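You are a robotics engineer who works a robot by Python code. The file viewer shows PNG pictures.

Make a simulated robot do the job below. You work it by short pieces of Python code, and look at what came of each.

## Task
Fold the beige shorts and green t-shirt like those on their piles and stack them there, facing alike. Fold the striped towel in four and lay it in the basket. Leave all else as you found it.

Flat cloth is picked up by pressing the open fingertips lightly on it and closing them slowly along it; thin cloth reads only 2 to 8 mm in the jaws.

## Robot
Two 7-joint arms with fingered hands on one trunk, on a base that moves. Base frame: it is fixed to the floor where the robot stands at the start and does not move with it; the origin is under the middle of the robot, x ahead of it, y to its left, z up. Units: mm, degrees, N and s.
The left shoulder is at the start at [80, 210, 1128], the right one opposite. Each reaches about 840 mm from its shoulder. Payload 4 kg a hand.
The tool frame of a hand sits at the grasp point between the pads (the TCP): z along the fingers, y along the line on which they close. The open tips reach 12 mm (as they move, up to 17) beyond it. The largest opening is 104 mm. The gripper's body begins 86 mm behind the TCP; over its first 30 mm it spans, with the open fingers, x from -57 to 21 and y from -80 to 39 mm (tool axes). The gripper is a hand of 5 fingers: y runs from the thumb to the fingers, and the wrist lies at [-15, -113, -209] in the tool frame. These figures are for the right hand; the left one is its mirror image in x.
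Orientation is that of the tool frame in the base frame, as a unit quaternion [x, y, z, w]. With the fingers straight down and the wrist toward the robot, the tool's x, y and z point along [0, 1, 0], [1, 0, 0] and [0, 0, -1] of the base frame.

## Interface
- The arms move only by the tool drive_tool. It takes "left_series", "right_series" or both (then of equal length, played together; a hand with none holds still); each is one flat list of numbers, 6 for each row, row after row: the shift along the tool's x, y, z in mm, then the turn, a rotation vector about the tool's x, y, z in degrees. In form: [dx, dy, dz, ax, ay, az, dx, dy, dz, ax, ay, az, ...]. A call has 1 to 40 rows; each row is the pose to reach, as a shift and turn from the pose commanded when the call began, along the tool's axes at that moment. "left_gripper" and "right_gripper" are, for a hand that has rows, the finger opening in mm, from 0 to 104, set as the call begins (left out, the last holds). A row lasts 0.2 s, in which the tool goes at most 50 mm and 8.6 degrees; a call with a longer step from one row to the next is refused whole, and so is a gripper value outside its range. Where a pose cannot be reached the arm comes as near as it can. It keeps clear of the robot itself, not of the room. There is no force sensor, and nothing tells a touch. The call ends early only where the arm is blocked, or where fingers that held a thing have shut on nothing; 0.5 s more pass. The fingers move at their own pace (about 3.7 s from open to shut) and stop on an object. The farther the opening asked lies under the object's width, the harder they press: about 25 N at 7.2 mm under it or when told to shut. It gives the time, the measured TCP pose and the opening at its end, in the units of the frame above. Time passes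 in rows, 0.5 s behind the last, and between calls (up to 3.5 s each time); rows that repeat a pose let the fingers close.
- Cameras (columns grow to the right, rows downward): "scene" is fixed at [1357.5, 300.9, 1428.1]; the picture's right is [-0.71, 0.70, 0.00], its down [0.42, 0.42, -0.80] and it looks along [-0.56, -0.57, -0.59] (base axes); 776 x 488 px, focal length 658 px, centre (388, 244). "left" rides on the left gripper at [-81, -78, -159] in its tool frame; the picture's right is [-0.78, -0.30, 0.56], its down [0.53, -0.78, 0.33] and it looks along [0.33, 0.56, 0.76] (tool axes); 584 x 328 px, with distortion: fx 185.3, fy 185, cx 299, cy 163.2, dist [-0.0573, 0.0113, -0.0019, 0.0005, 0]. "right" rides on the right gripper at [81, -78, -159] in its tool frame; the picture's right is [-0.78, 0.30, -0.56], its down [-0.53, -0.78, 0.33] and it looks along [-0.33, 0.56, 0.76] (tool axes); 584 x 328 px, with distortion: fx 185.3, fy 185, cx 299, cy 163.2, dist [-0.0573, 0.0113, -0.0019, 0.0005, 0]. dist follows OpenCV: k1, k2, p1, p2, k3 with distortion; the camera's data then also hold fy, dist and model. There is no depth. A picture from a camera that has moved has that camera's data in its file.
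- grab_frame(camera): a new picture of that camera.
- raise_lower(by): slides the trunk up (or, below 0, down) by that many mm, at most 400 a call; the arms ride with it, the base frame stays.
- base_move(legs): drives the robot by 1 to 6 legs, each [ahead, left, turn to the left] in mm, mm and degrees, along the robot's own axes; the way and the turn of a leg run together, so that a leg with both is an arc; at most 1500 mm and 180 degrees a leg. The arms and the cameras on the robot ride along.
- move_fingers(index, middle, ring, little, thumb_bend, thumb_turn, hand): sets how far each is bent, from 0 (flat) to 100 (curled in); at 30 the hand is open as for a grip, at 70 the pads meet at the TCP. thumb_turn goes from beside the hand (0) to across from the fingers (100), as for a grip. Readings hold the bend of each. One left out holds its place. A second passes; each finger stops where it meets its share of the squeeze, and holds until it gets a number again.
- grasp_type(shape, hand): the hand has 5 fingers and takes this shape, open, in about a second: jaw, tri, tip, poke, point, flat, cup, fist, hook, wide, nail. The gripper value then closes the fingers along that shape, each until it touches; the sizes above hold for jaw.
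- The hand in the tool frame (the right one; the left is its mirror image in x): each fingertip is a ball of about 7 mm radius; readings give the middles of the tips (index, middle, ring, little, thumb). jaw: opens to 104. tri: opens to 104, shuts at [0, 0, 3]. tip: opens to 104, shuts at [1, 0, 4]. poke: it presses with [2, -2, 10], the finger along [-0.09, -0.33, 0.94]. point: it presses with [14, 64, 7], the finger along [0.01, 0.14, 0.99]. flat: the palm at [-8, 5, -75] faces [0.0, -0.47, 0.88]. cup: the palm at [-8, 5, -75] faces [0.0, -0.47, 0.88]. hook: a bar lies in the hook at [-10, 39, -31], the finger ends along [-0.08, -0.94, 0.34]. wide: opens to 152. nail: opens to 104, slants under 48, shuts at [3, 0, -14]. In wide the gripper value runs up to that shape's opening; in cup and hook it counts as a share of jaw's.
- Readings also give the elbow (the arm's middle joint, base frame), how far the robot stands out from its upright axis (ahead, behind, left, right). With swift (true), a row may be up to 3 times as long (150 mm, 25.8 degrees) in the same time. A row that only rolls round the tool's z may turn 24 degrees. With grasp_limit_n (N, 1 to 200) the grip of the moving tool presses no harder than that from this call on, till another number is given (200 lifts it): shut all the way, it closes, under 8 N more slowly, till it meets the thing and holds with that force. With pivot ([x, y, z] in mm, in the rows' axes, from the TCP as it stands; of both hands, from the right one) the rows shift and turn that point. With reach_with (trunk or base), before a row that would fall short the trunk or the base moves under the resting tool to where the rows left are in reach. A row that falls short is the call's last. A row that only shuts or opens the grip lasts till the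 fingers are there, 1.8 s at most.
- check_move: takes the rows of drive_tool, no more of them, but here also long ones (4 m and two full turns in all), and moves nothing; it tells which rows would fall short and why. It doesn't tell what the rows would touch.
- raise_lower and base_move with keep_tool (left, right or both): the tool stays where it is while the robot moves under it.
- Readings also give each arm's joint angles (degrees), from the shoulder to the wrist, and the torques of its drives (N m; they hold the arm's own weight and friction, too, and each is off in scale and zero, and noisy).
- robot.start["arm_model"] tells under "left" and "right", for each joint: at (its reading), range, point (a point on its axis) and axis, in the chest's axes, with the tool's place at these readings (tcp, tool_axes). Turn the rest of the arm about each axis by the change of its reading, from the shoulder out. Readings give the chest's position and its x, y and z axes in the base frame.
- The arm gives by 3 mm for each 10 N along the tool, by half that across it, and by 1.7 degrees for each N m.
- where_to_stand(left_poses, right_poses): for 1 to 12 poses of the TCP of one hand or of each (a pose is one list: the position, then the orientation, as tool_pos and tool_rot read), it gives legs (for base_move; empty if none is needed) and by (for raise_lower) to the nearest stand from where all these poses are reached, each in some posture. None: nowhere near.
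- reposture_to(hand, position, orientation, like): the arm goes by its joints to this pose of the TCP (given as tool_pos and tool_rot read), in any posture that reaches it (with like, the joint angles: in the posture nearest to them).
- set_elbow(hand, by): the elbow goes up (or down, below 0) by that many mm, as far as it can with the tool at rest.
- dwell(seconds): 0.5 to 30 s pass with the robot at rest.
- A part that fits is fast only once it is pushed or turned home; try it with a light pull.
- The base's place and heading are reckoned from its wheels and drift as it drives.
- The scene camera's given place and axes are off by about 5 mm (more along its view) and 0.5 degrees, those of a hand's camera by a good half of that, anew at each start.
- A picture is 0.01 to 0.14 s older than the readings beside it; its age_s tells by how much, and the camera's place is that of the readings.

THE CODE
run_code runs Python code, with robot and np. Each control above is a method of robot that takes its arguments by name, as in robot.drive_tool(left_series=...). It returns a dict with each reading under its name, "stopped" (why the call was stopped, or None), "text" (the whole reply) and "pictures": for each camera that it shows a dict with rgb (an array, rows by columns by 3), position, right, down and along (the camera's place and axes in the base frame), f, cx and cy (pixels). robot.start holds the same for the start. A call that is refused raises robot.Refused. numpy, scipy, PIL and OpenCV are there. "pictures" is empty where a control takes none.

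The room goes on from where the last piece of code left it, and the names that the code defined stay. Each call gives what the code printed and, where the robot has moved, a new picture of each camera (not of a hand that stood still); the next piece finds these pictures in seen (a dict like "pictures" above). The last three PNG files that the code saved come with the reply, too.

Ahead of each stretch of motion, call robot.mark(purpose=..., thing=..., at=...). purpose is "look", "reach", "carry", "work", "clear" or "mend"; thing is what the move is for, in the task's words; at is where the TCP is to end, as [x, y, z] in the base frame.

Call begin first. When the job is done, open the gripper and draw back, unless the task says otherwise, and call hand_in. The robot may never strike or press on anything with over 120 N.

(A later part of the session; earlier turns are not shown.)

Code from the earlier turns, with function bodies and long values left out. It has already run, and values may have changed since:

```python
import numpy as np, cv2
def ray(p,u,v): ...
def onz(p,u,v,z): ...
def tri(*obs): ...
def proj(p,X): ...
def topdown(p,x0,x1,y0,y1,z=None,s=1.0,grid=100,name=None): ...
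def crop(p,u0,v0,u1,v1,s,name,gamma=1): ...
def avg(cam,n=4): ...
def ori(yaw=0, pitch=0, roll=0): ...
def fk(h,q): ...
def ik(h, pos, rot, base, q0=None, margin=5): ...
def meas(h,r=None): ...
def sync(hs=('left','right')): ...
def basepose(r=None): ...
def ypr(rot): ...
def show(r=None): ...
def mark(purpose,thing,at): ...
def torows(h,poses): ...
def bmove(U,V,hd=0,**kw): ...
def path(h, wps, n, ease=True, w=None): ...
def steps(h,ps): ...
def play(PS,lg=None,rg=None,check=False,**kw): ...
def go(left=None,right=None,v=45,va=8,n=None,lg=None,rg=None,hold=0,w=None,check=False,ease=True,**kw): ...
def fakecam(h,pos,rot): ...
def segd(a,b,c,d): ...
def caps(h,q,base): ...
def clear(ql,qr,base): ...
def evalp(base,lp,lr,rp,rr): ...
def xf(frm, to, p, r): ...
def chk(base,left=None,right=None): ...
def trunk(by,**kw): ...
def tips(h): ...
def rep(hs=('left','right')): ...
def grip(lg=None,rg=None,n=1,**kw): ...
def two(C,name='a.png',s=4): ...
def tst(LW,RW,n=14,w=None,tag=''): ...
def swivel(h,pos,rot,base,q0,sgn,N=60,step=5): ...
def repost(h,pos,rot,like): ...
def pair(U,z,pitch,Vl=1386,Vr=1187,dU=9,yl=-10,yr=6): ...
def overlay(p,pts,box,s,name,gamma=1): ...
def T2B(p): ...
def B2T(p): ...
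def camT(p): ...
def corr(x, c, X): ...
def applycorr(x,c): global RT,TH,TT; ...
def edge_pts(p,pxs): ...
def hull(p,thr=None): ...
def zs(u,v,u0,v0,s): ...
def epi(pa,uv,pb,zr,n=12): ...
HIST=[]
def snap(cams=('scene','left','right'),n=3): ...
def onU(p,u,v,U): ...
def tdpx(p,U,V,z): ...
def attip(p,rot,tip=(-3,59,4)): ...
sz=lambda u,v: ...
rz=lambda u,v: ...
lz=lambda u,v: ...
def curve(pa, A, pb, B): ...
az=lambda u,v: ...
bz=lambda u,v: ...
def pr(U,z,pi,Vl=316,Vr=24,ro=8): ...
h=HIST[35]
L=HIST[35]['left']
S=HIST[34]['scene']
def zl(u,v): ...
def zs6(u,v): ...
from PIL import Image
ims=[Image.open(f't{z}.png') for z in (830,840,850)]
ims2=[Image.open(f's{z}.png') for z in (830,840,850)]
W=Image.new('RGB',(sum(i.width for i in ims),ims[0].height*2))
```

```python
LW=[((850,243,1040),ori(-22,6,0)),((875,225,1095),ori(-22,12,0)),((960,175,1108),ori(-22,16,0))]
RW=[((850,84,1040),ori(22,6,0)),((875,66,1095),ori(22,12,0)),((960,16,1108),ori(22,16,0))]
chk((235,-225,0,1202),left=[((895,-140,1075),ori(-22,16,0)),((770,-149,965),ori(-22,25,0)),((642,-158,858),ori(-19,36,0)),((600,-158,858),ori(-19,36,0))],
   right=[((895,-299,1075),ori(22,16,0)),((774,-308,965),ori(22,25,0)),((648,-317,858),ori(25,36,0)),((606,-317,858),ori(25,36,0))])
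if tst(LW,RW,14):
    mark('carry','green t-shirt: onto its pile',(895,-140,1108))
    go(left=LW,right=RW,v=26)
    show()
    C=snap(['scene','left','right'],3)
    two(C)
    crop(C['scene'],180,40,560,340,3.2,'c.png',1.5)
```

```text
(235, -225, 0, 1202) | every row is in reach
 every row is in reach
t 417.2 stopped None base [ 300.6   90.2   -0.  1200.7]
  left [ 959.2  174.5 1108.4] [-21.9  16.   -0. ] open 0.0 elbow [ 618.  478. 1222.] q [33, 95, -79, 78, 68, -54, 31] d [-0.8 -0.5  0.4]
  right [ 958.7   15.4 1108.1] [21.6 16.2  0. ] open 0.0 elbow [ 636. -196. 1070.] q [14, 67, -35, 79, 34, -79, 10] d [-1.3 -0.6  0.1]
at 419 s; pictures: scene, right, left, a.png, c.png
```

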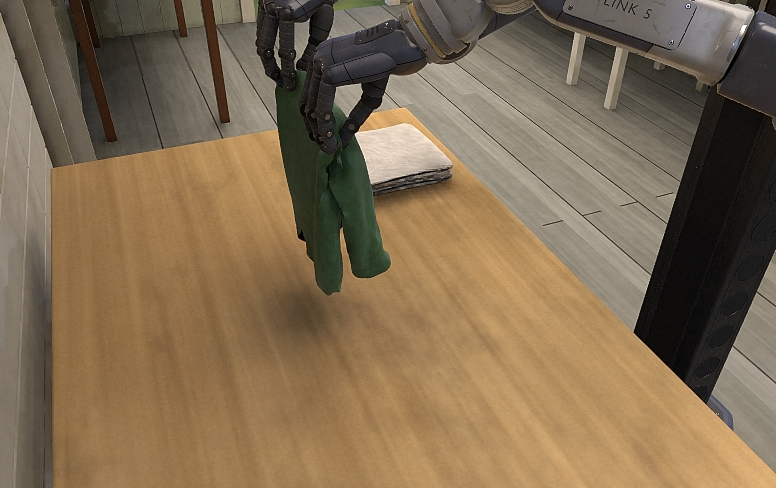

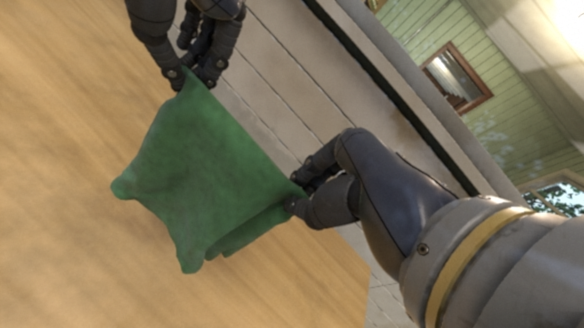

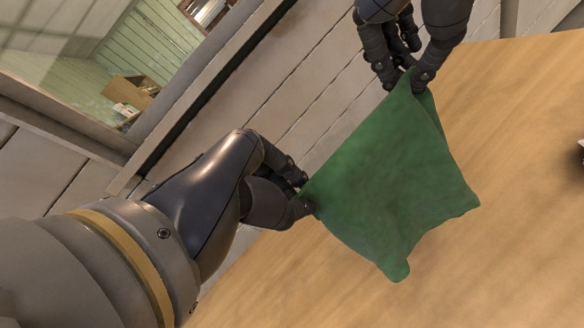

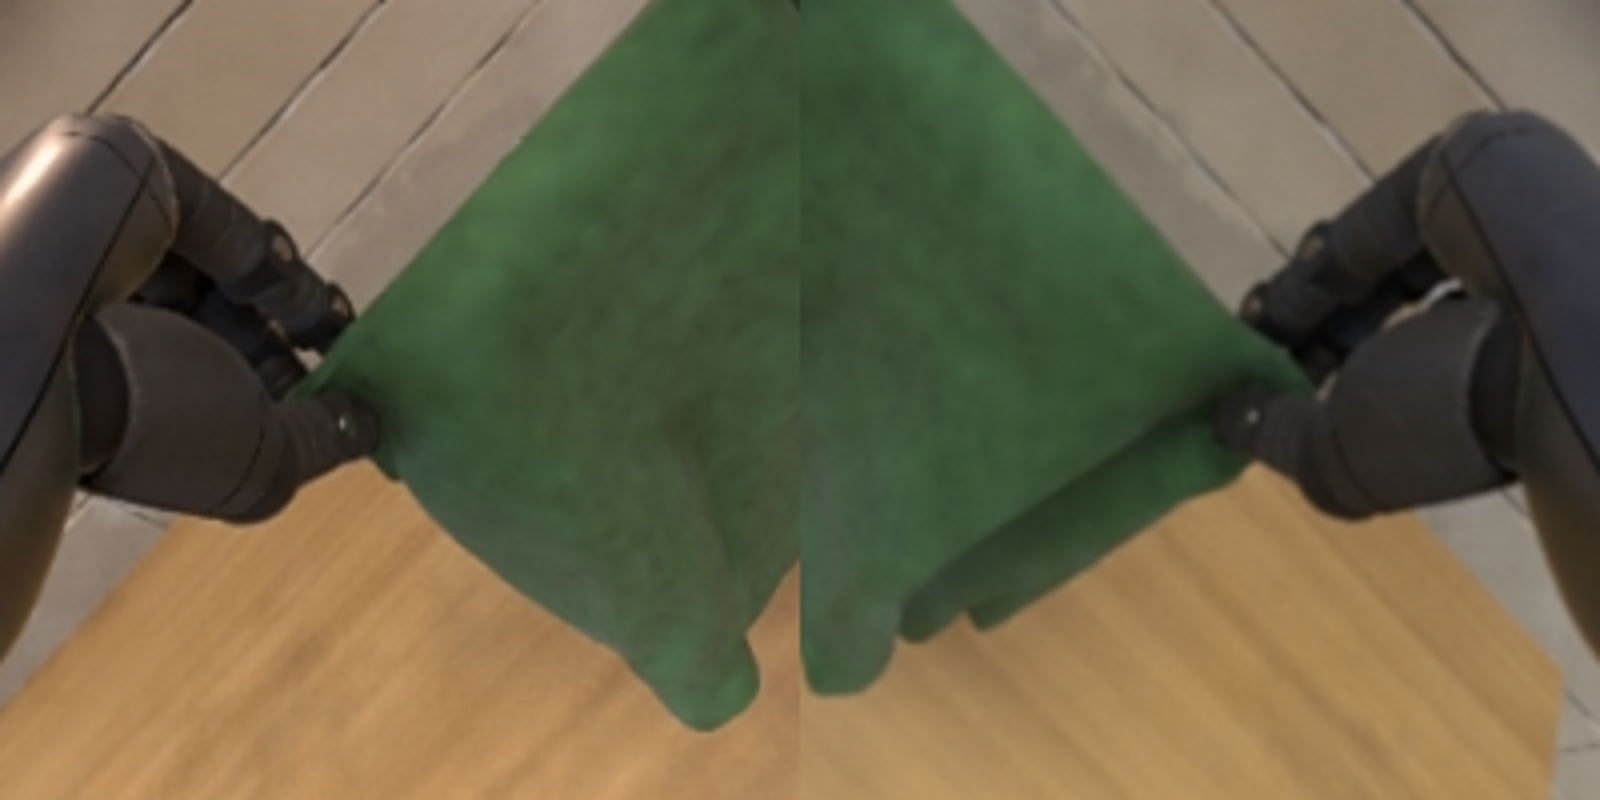

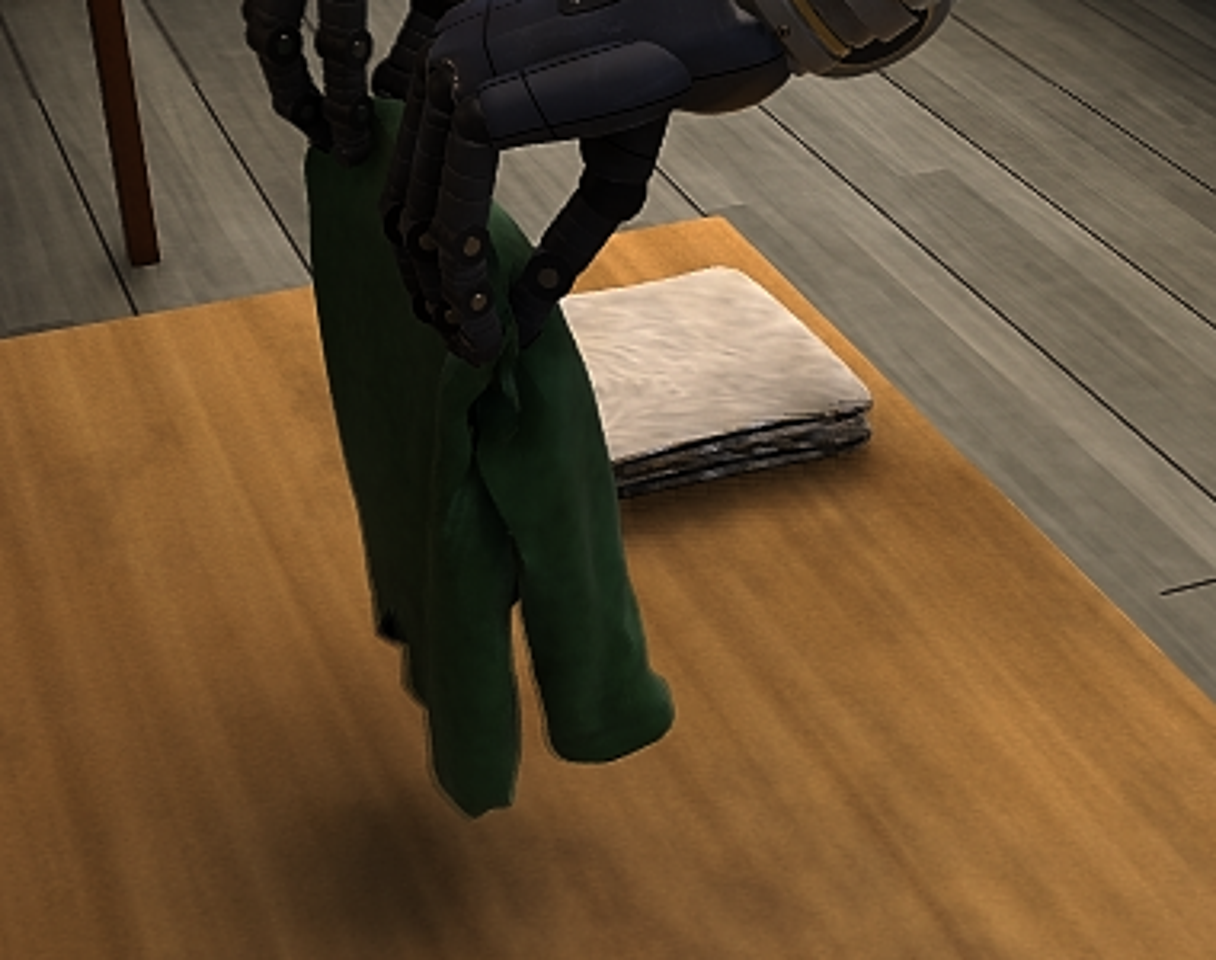

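```python
lc=C['left'];rc=C['right'];sc=C['scene']
print('hem left',tri((lc,399,280),(rc,113,188)),tri((lc,399,280),(sc,389,262)),tri((rc,113,188),(sc,389,262)))
print('hem right',tri((lc,479,205),(rc,190,272)))
print('hem mid',tri((lc,425,235),(rc,160,222)))
print('collar left (scene only)',[onU(sc,329,295,U).round(0) for U in (940,950,960,970)])
print('shoulder right',tri((rc,223,257),(sc,301,240)))
crop(lc,280,40,500,300,4,'l.png',1.0)
crop(rc,90,40,320,300,4,'r.png',1.0)
crop(sc,260,120,410,310,6,'b.png',2.0)
```

```text
hem left (array([892.51171108, 176.64430266, 943.36790117]), [0.6346249168823471, 0.6346249168824236]) (array([897.08286723, 180.43633392, 916.55257186]), [1.5768540408532026, 1.5768540408532046]) (array([898.38534686, 186.67424498, 921.07634072]), [0.3413460944664861, 0.3413460944663664])
hem right (array([894.51865588,  28.27152964, 917.20135724]), [3.9913643712984332, 3.9913643712982965])
hem mid (array([909.56253056, 108.01591774, 931.7357057 ]), [0.29545882398202306, 0.2954588239817437])
collar left (scene only) [array([940.,  51., 772.]), array([950.,  86., 804.]), array([960., 122., 835.]), array([970., 157., 867.])]
shoulder right (array([966.31738878,   1.45974337, 850.85996284]), [3.4879029861282, 3.48790298612818])
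at 419 s; pictures: l.png, r.png, b.png
```

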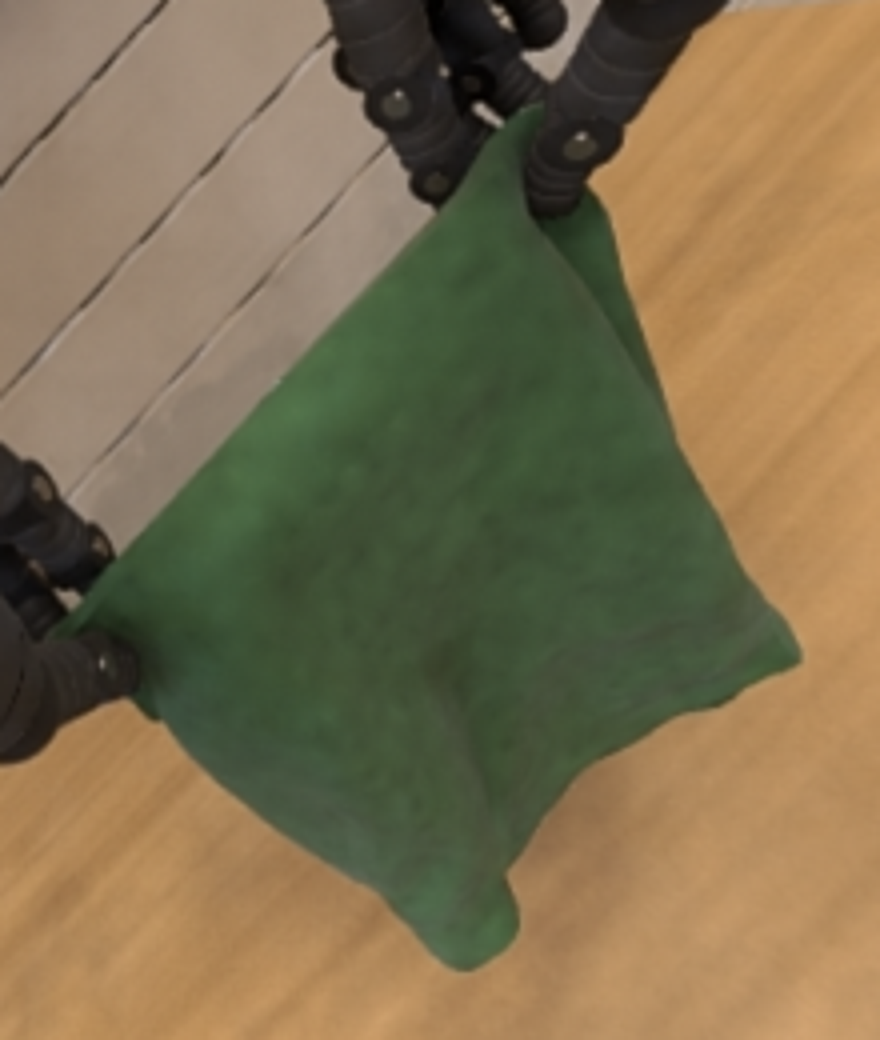

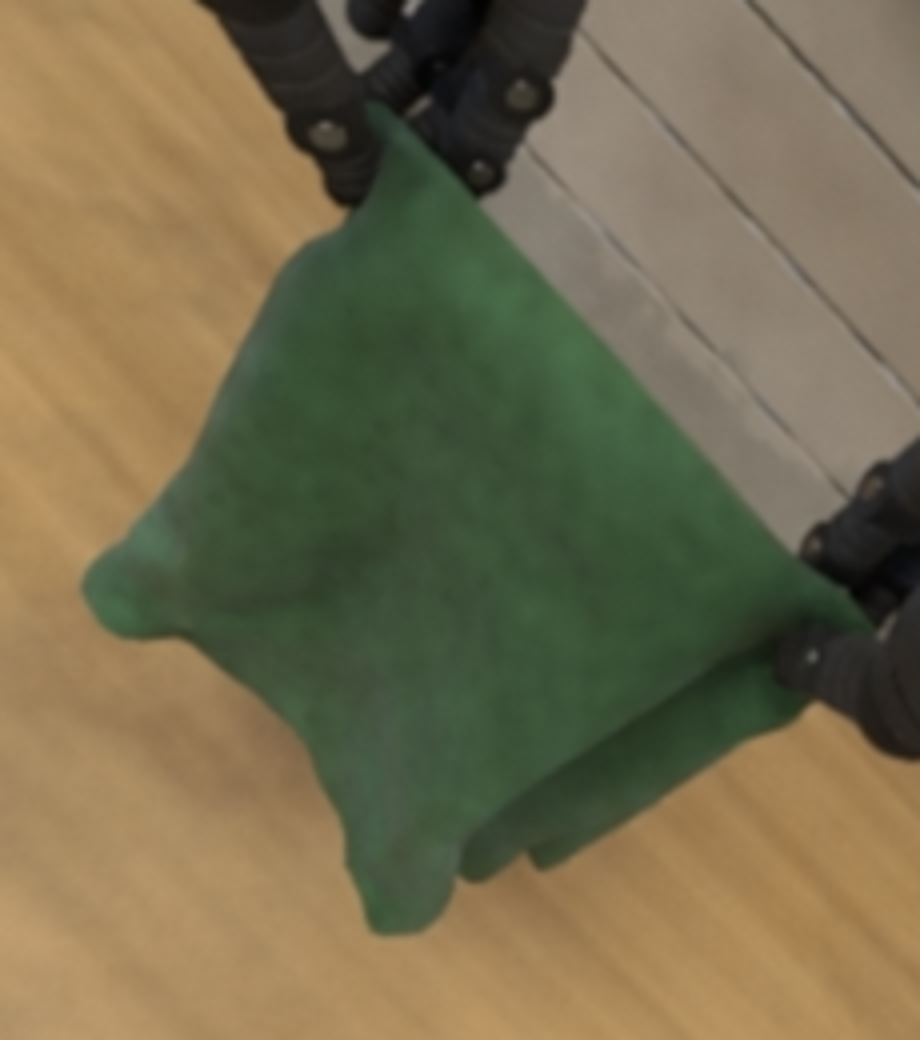

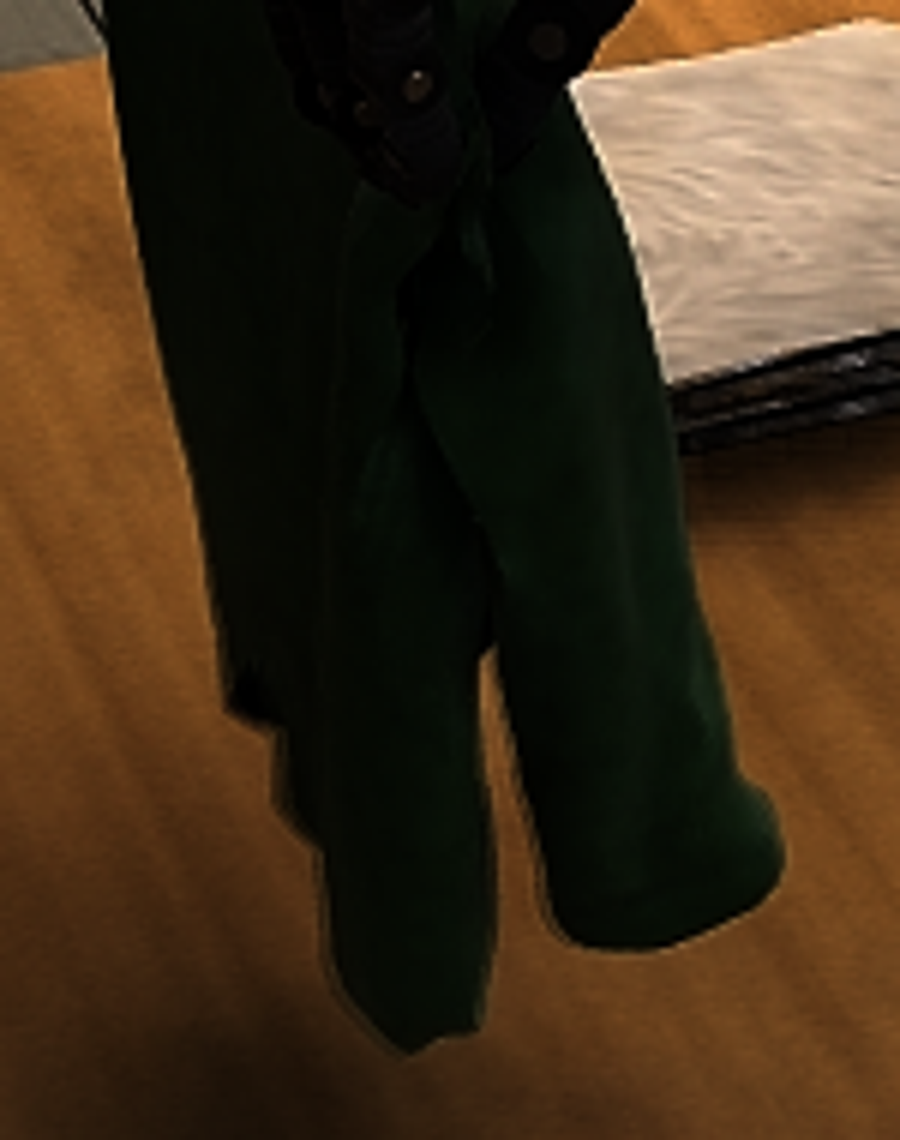

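```python
mark('carry','green t-shirt: onto its pile',(915,-140,1108))
bmove(250,-224,0)
show()
robot.dwell(seconds=1.0)
C=snap(['scene','left','right'],3)
lc=C['left'];rc=C['right'];sc=C['scene']
crop(lc,260,20,584,328,3.5,'l.png',1.0)
crop(rc,0,20,324,328,3.5,'r.png',1.0)
crop(sc,220,0,480,220,4.5,'b.png',1.6)
```

```text
t 421.4 stopped None base [ 2.4990e+02 -2.2800e+02  1.0000e-01  1.2007e+03]
  left [ 908.7 -141.4 1108.1] [-21.7  16.1   0.1] open 0.0 elbow [ 567.  162. 1222.] q [32, 95, -79, 78, 68, -54, 31] d [0. 0. 0.]
  right [ 909.3 -300.2 1107.9] [21.9 16.2  0.2] open 0.0 elbow [ 587. -512. 1070.] q [14, 67, -35, 78, 34, -79, 10] d [0. 0. 0.]
at 423 s; pictures: scene, right, left, l.png, r.png, b.png
```

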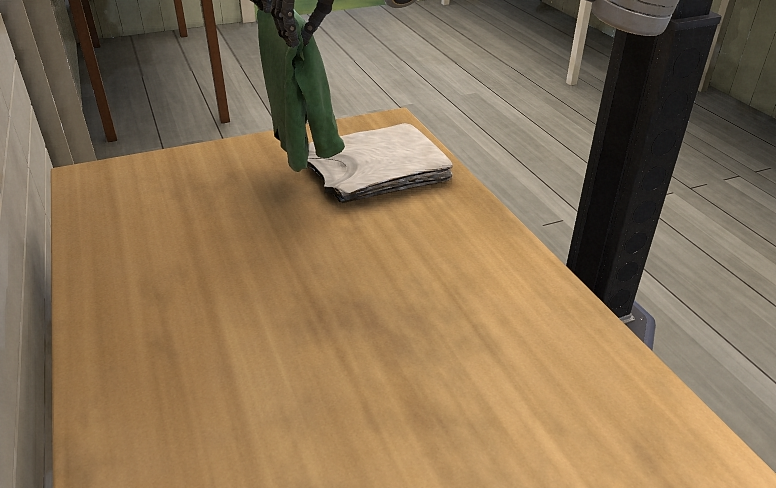

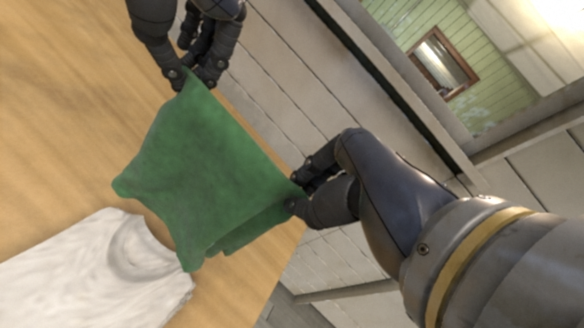

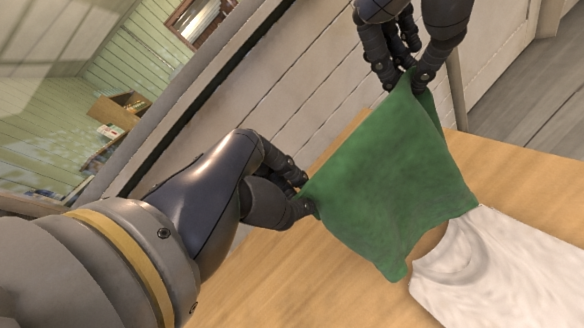

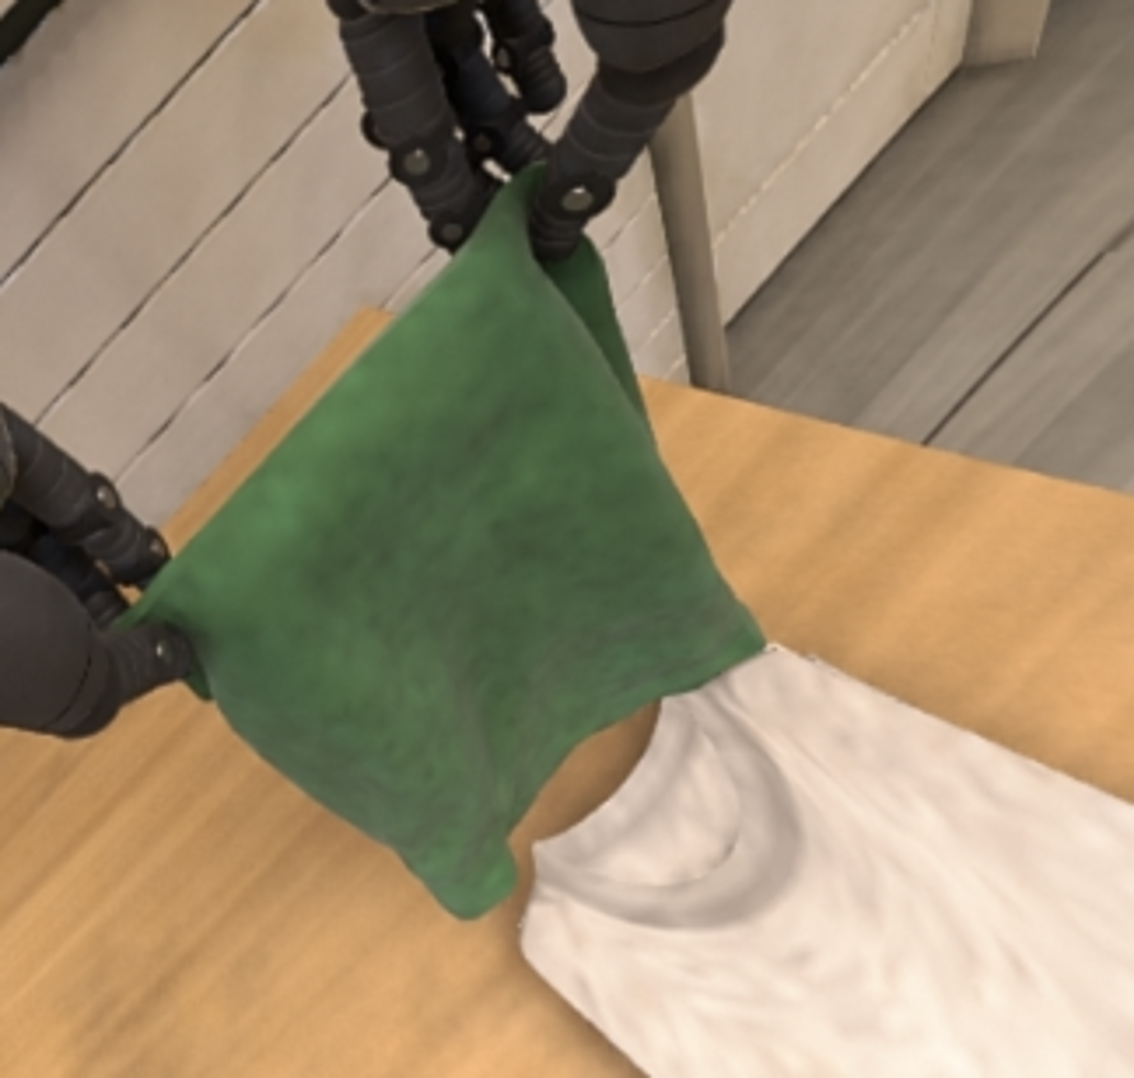

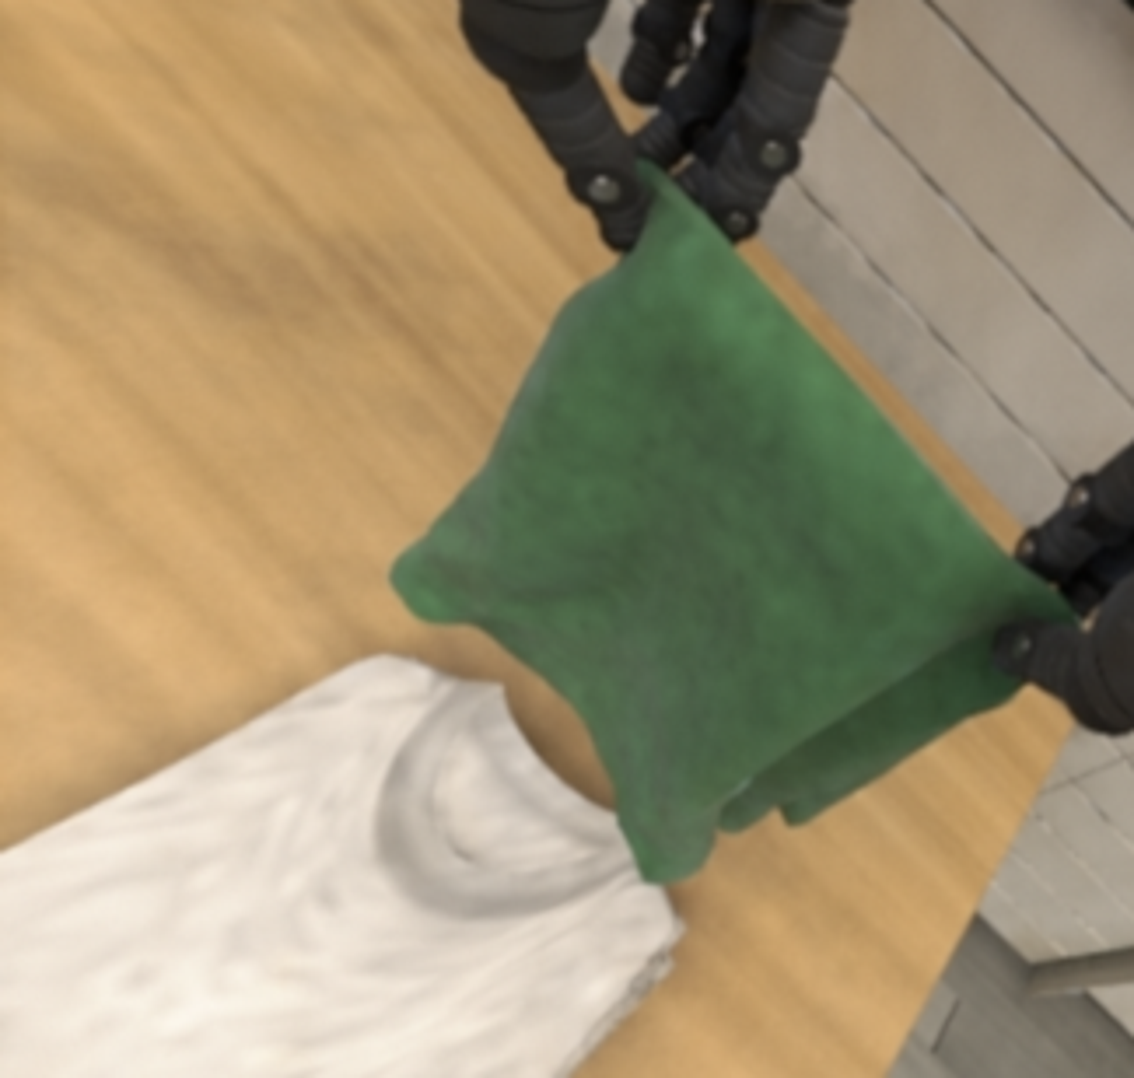

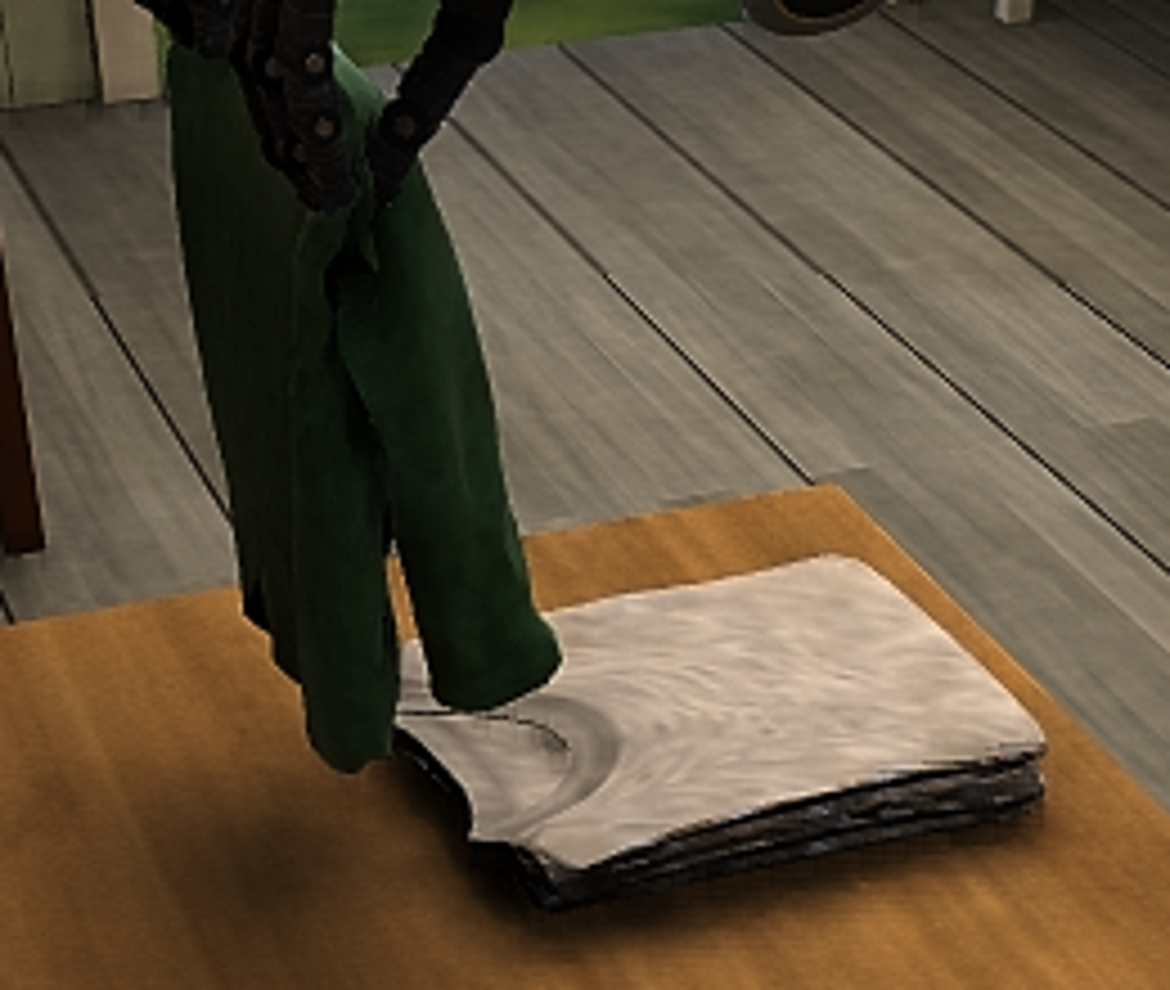

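```python
def zl(u,v): return (260+u/3.5-0.4,20+v/3.5-0.4)
def zr(u,v): return (u/3.5-0.4,20+v/3.5-0.4)
def zb(u,v): return (220+u/4.5-0.4,v/4.5-0.4)
print('tipL hands',tri((lc,*zl(533,845)),(rc,*zr(503,683))))
print('tipL L+S',tri((lc,*zl(533,845)),(sc,*zb(473,838))),'R+S',tri((rc,*zr(503,683)),(sc,*zb(473,838))))
print('shoulderL hands',tri((lc,*zl(523,950)),(rc,*zr(383,655))),onz(sc,*zb(583,868),830))
print('shoulderR hands',tri((lc,*zl(775,647)),(rc,*zr(684,928))))
print('hem L',tri((lc,*zl(465,918)),(sc,*zb(560,660))),tri((rc,*zr(392,575)),(sc,*zb(560,660))))
print('hem L back',[onz(sc,*zb(445,708),z).round(0) for z in (900,910,920,930)])
print('collar L',[onz(sc,*zb(350,772),z).round(0) for z in (850,860,870,880)])
print('collar R',[onz(sc,*zb(248,615),z).round(0) for z in (850,860,870,880,890)])
topdown(lc,650,950,-380,-70,z=830,s=2,grid=50,name='l.png');topdown(rc,650,950,-380,-70,z=830,s=2,grid=50,name='r.png')
```

```text
tipL hands (array([ 867.95182605, -165.75000535,  860.48042485]), [0.9744001387420438, 0.9744001387419289])
tipL L+S (array([ 874.04038735, -164.72451205,  828.5405429 ]), [1.3575143518747403, 1.3575143518748205]) R+S (array([ 875.52819742, -157.86297349,  832.54024432]), [0.8387538879395243, 0.8387538879396721])
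shoulderL hands (array([ 841.16287074, -128.17746921,  864.12809853]), [0.4486240704383804, 0.44862407043863584]) [ 841.86218461 -124.58307225  830.        ]
shoulderR hands (array([ 854.80884815, -310.74223039,  852.09039527]), [1.763580976663103, 1.7635809766630755])
hem L (array([ 848.8318479 , -125.41877862,  919.89858486]), [1.7051741359578292, 1.7051741359577282]) (array([ 848.88523081, -121.22880796,  921.67094053]), [0.4070289237965059, 0.4070289237961632])
hem L back [array([ 887., -141.,  900.]), array([ 892., -124.,  910.]), array([ 897., -106.,  920.]), array([902., -88., 930.])]
collar L [array([ 911., -194.,  850.]), array([ 916., -177.,  860.]), array([ 920., -161.,  870.]), array([ 924., -144.,  880.])]
collar R [array([ 914., -337.,  850.]), array([ 918., -318.,  860.]), array([ 922., -299.,  870.]), array([ 926., -279.,  880.]), array([ 930., -260.,  890.])]
at 423 s; pictures: l.png, r.png
```

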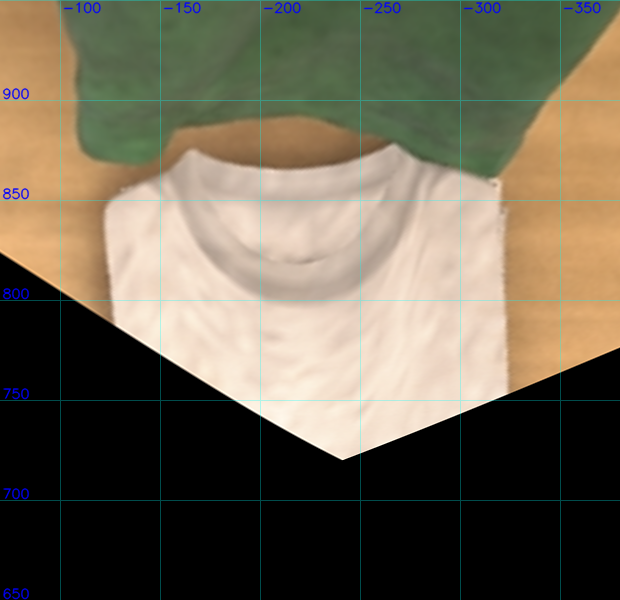

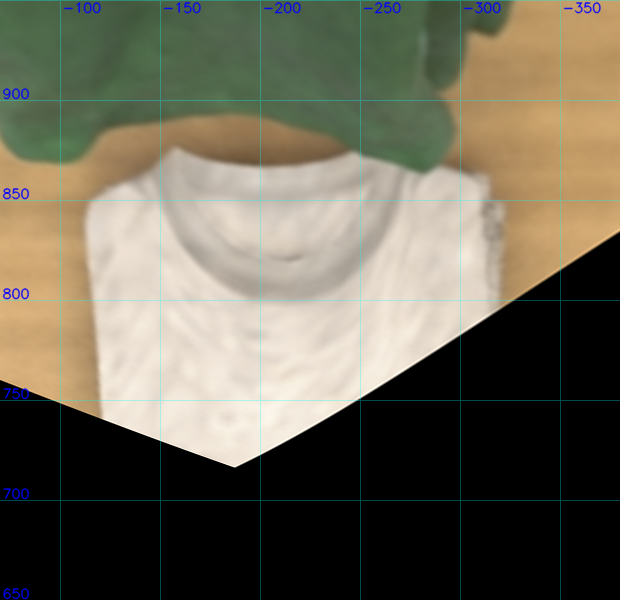

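```python
def pair(U,Vc,z,pitch,dyaw=0,half=79.5,psi=22):
    a=np.radians(dyaw)
    l=(U-half*np.sin(a),Vc+half*np.cos(a),z); r=(U+half*np.sin(a),Vc-half*np.cos(a),z)
    return (l,ori(-psi+dyaw,pitch,0)),(r,ori(psi+dyaw,pitch,0))
P=[pair(903,-222,1060,24,1),pair(888,-223,1030,30,1),pair(835,-225,1016,35,2),pair(778,-229,978,36,2)]
P2=[pair(700,-234,915,36,2),pair(648,-237,862,36,2),pair(610,-239,862,36,2)]
if tst([p[0] for p in P+P2],[p[1] for p in P+P2],24):
    mark('carry','green t-shirt: lay it on its pile',(778,-150,978))
    go(left=[p[0] for p in P],right=[p[1] for p in P],v=20,va=4)
    show()
    C=snap(['scene','left','right'],3)
    lc=C['left'];rc=C['right'];sc=C['scene']
    crop(lc,200,20,584,328,3,'l.png',1.0)
    crop(rc,0,20,384,328,3,'r.png',1.0)
    crop(sc,250,30,490,220,5,'b.png',1.6)
```

```text
every row is in reach
t 426.2 stopped None base [ 2.4990e+02 -2.2800e+02  1.0000e-01  1.2004e+03]
  left [ 774.8 -148.6  978.6] [-19.9  35.8  -0.4] open 0.0 elbow [ 436.  198. 1021.] q [58, 53, -99, 117, -2, -46, 58] d [-0.4  1.   0.6]
  right [ 780.7 -307.1  978.7] [24.  35.8 -0. ] open 0.0 elbow [ 356. -473.  903.] q [34, 11, -44, 115, 21, -51, -10] d [-0.1  1.4  0.7]
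at 427 s; pictures: scene, right, left, l.png, r.png, b.png
```

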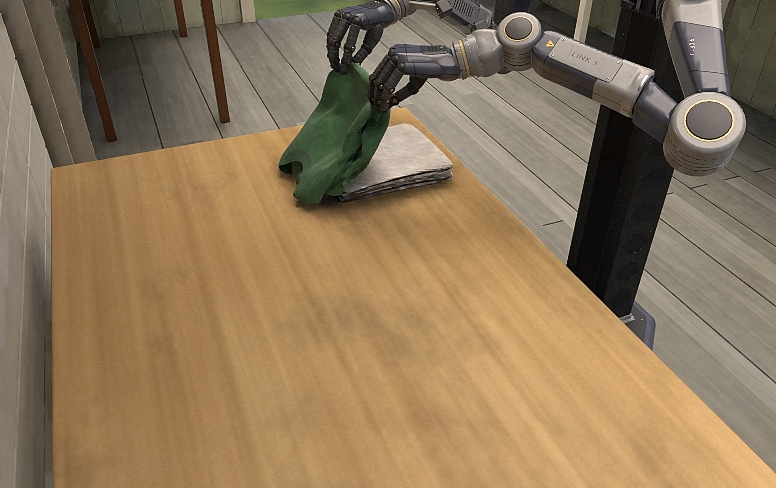

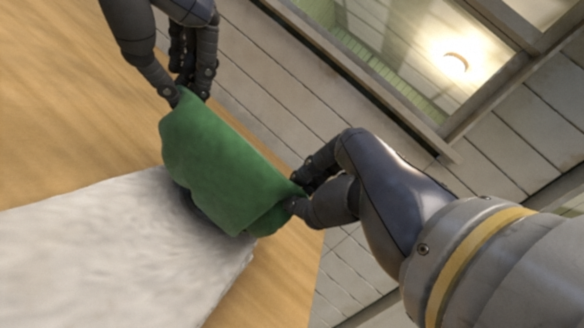

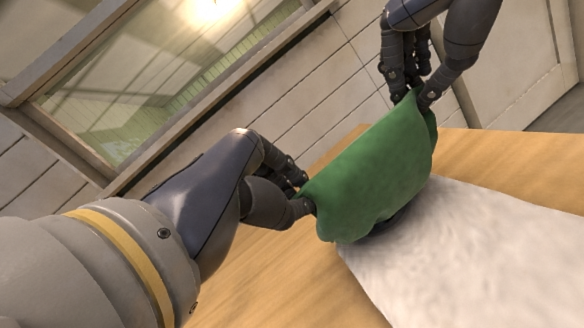

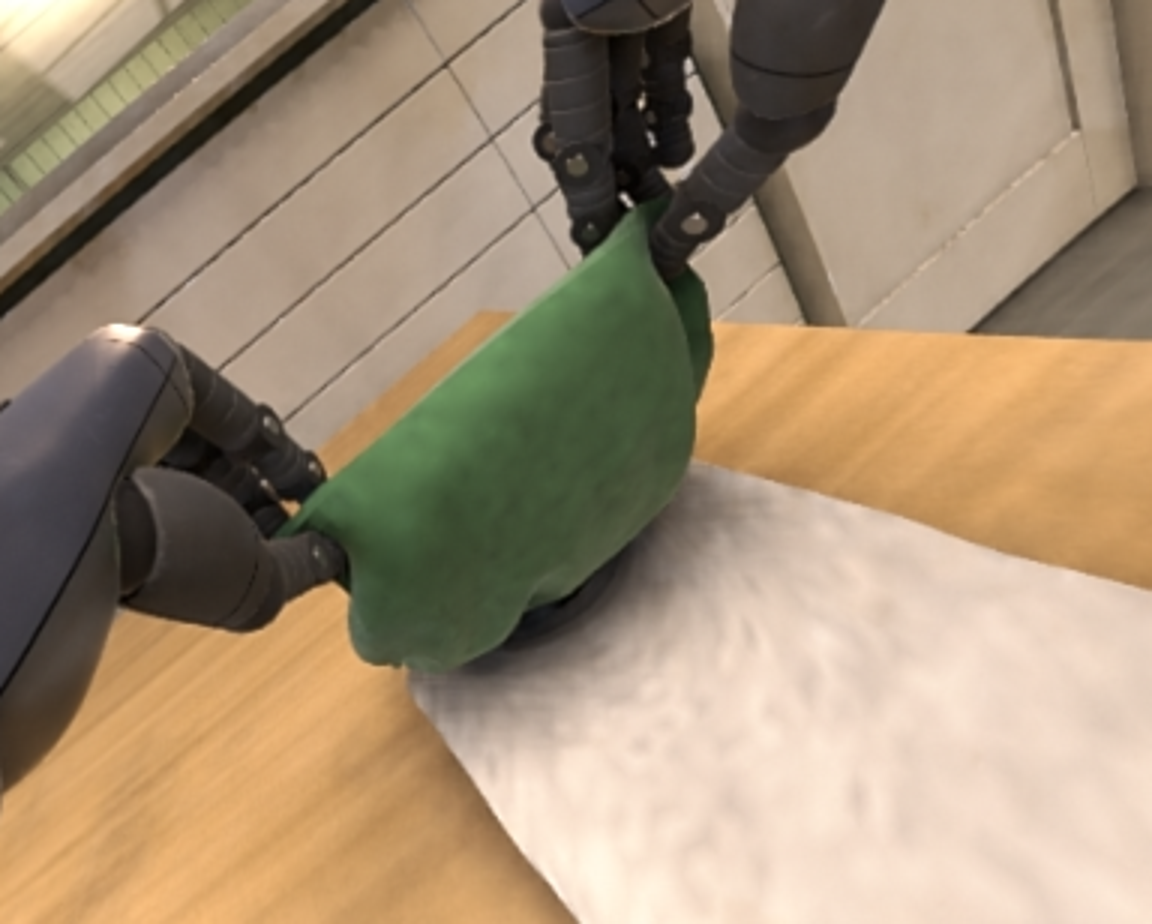

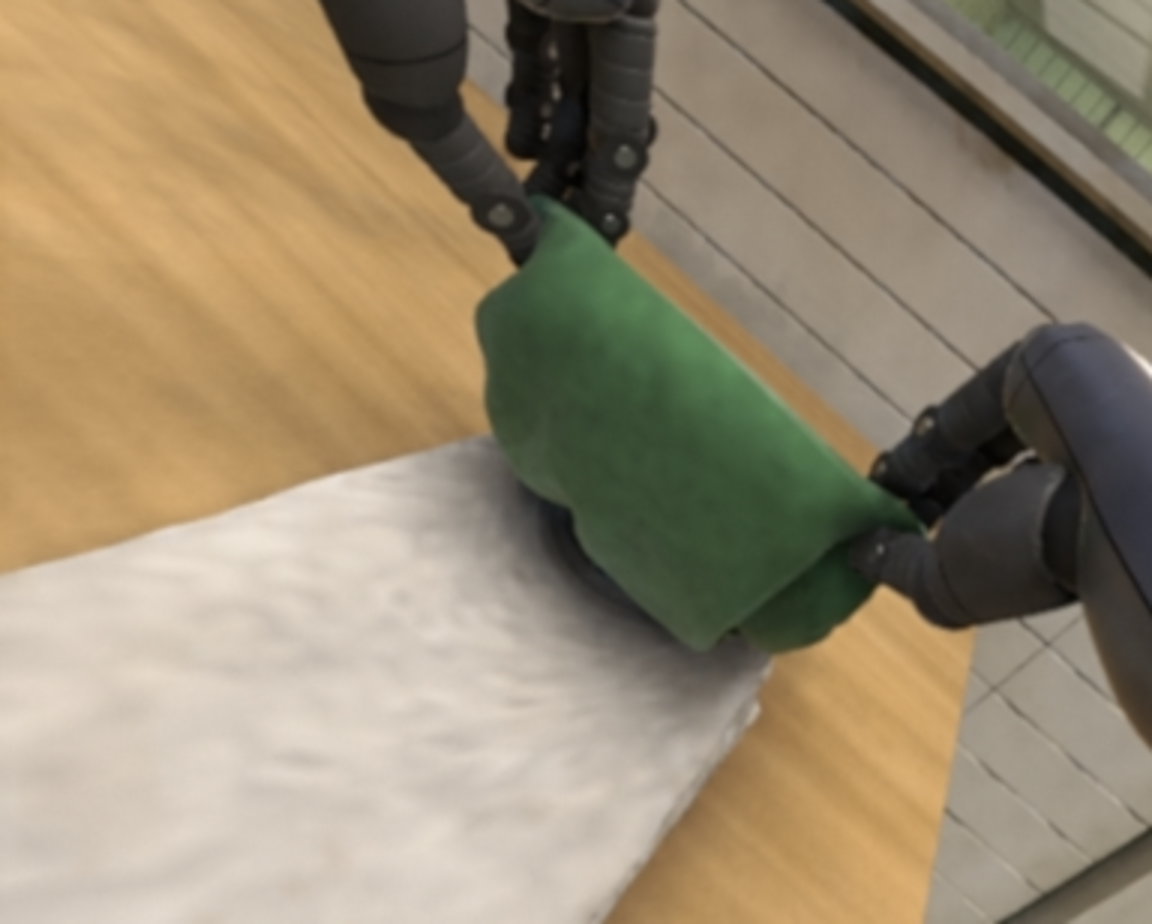

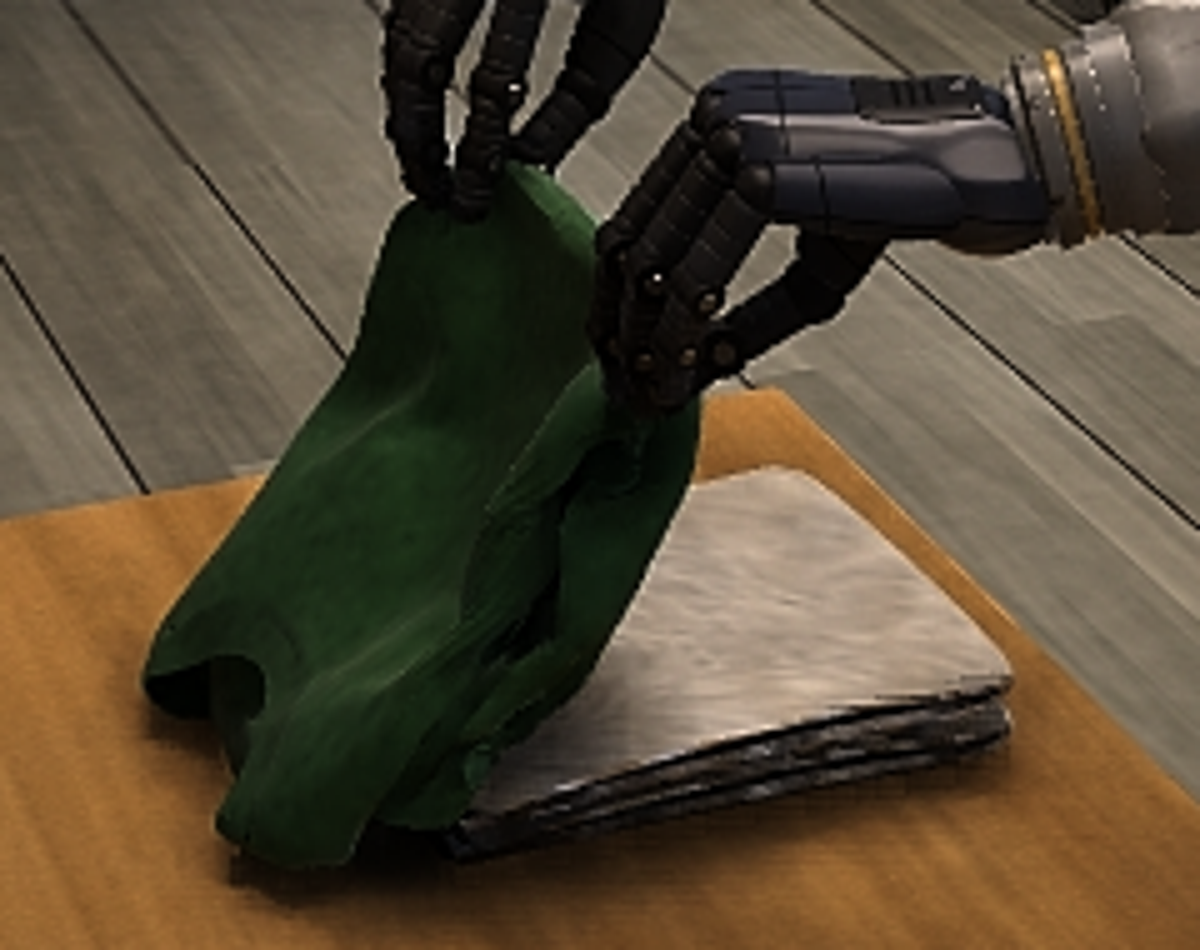

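```python
P2=[pair(705,-233,925,36,2),pair(650,-236,872,36,2)]
mark('carry','green t-shirt: lay it on its pile',(647,-157,872))
go(left=[p[0] for p in P2],right=[p[1] for p in P2],v=20,va=4)
show()
C=snap(['scene','left','right'],3)
lc=C['left'];rc=C['right'];sc=C['scene']
two(C)
crop(sc,270,60,510,230,5,'b.png',1.7)
topdown(sc,560,960,-420,-40,z=850,s=2.4,grid=50,name='td.png')
```

```text
t 429.7 stopped None base [ 2.4990e+02 -2.2800e+02  1.0000e-01  1.2004e+03]
  left [ 647.1 -155.2  872.2] [-19.7  35.7  -0.5] open 0.0 elbow [325. 205. 997.] q [87, 44, -146, 121, -50, -44, 83] d [-0.2  1.4  0.2]
  right [ 652.6 -313.8  872.3] [23.8 35.8 -0.1] open 0.0 elbow [ 166. -366.  957.] q [26, -32, -20, 121, 50, -36, -65] d [-0.1  1.7  0.3]
at 430 s; pictures: scene, right, left, a.png, b.png, td.png
```

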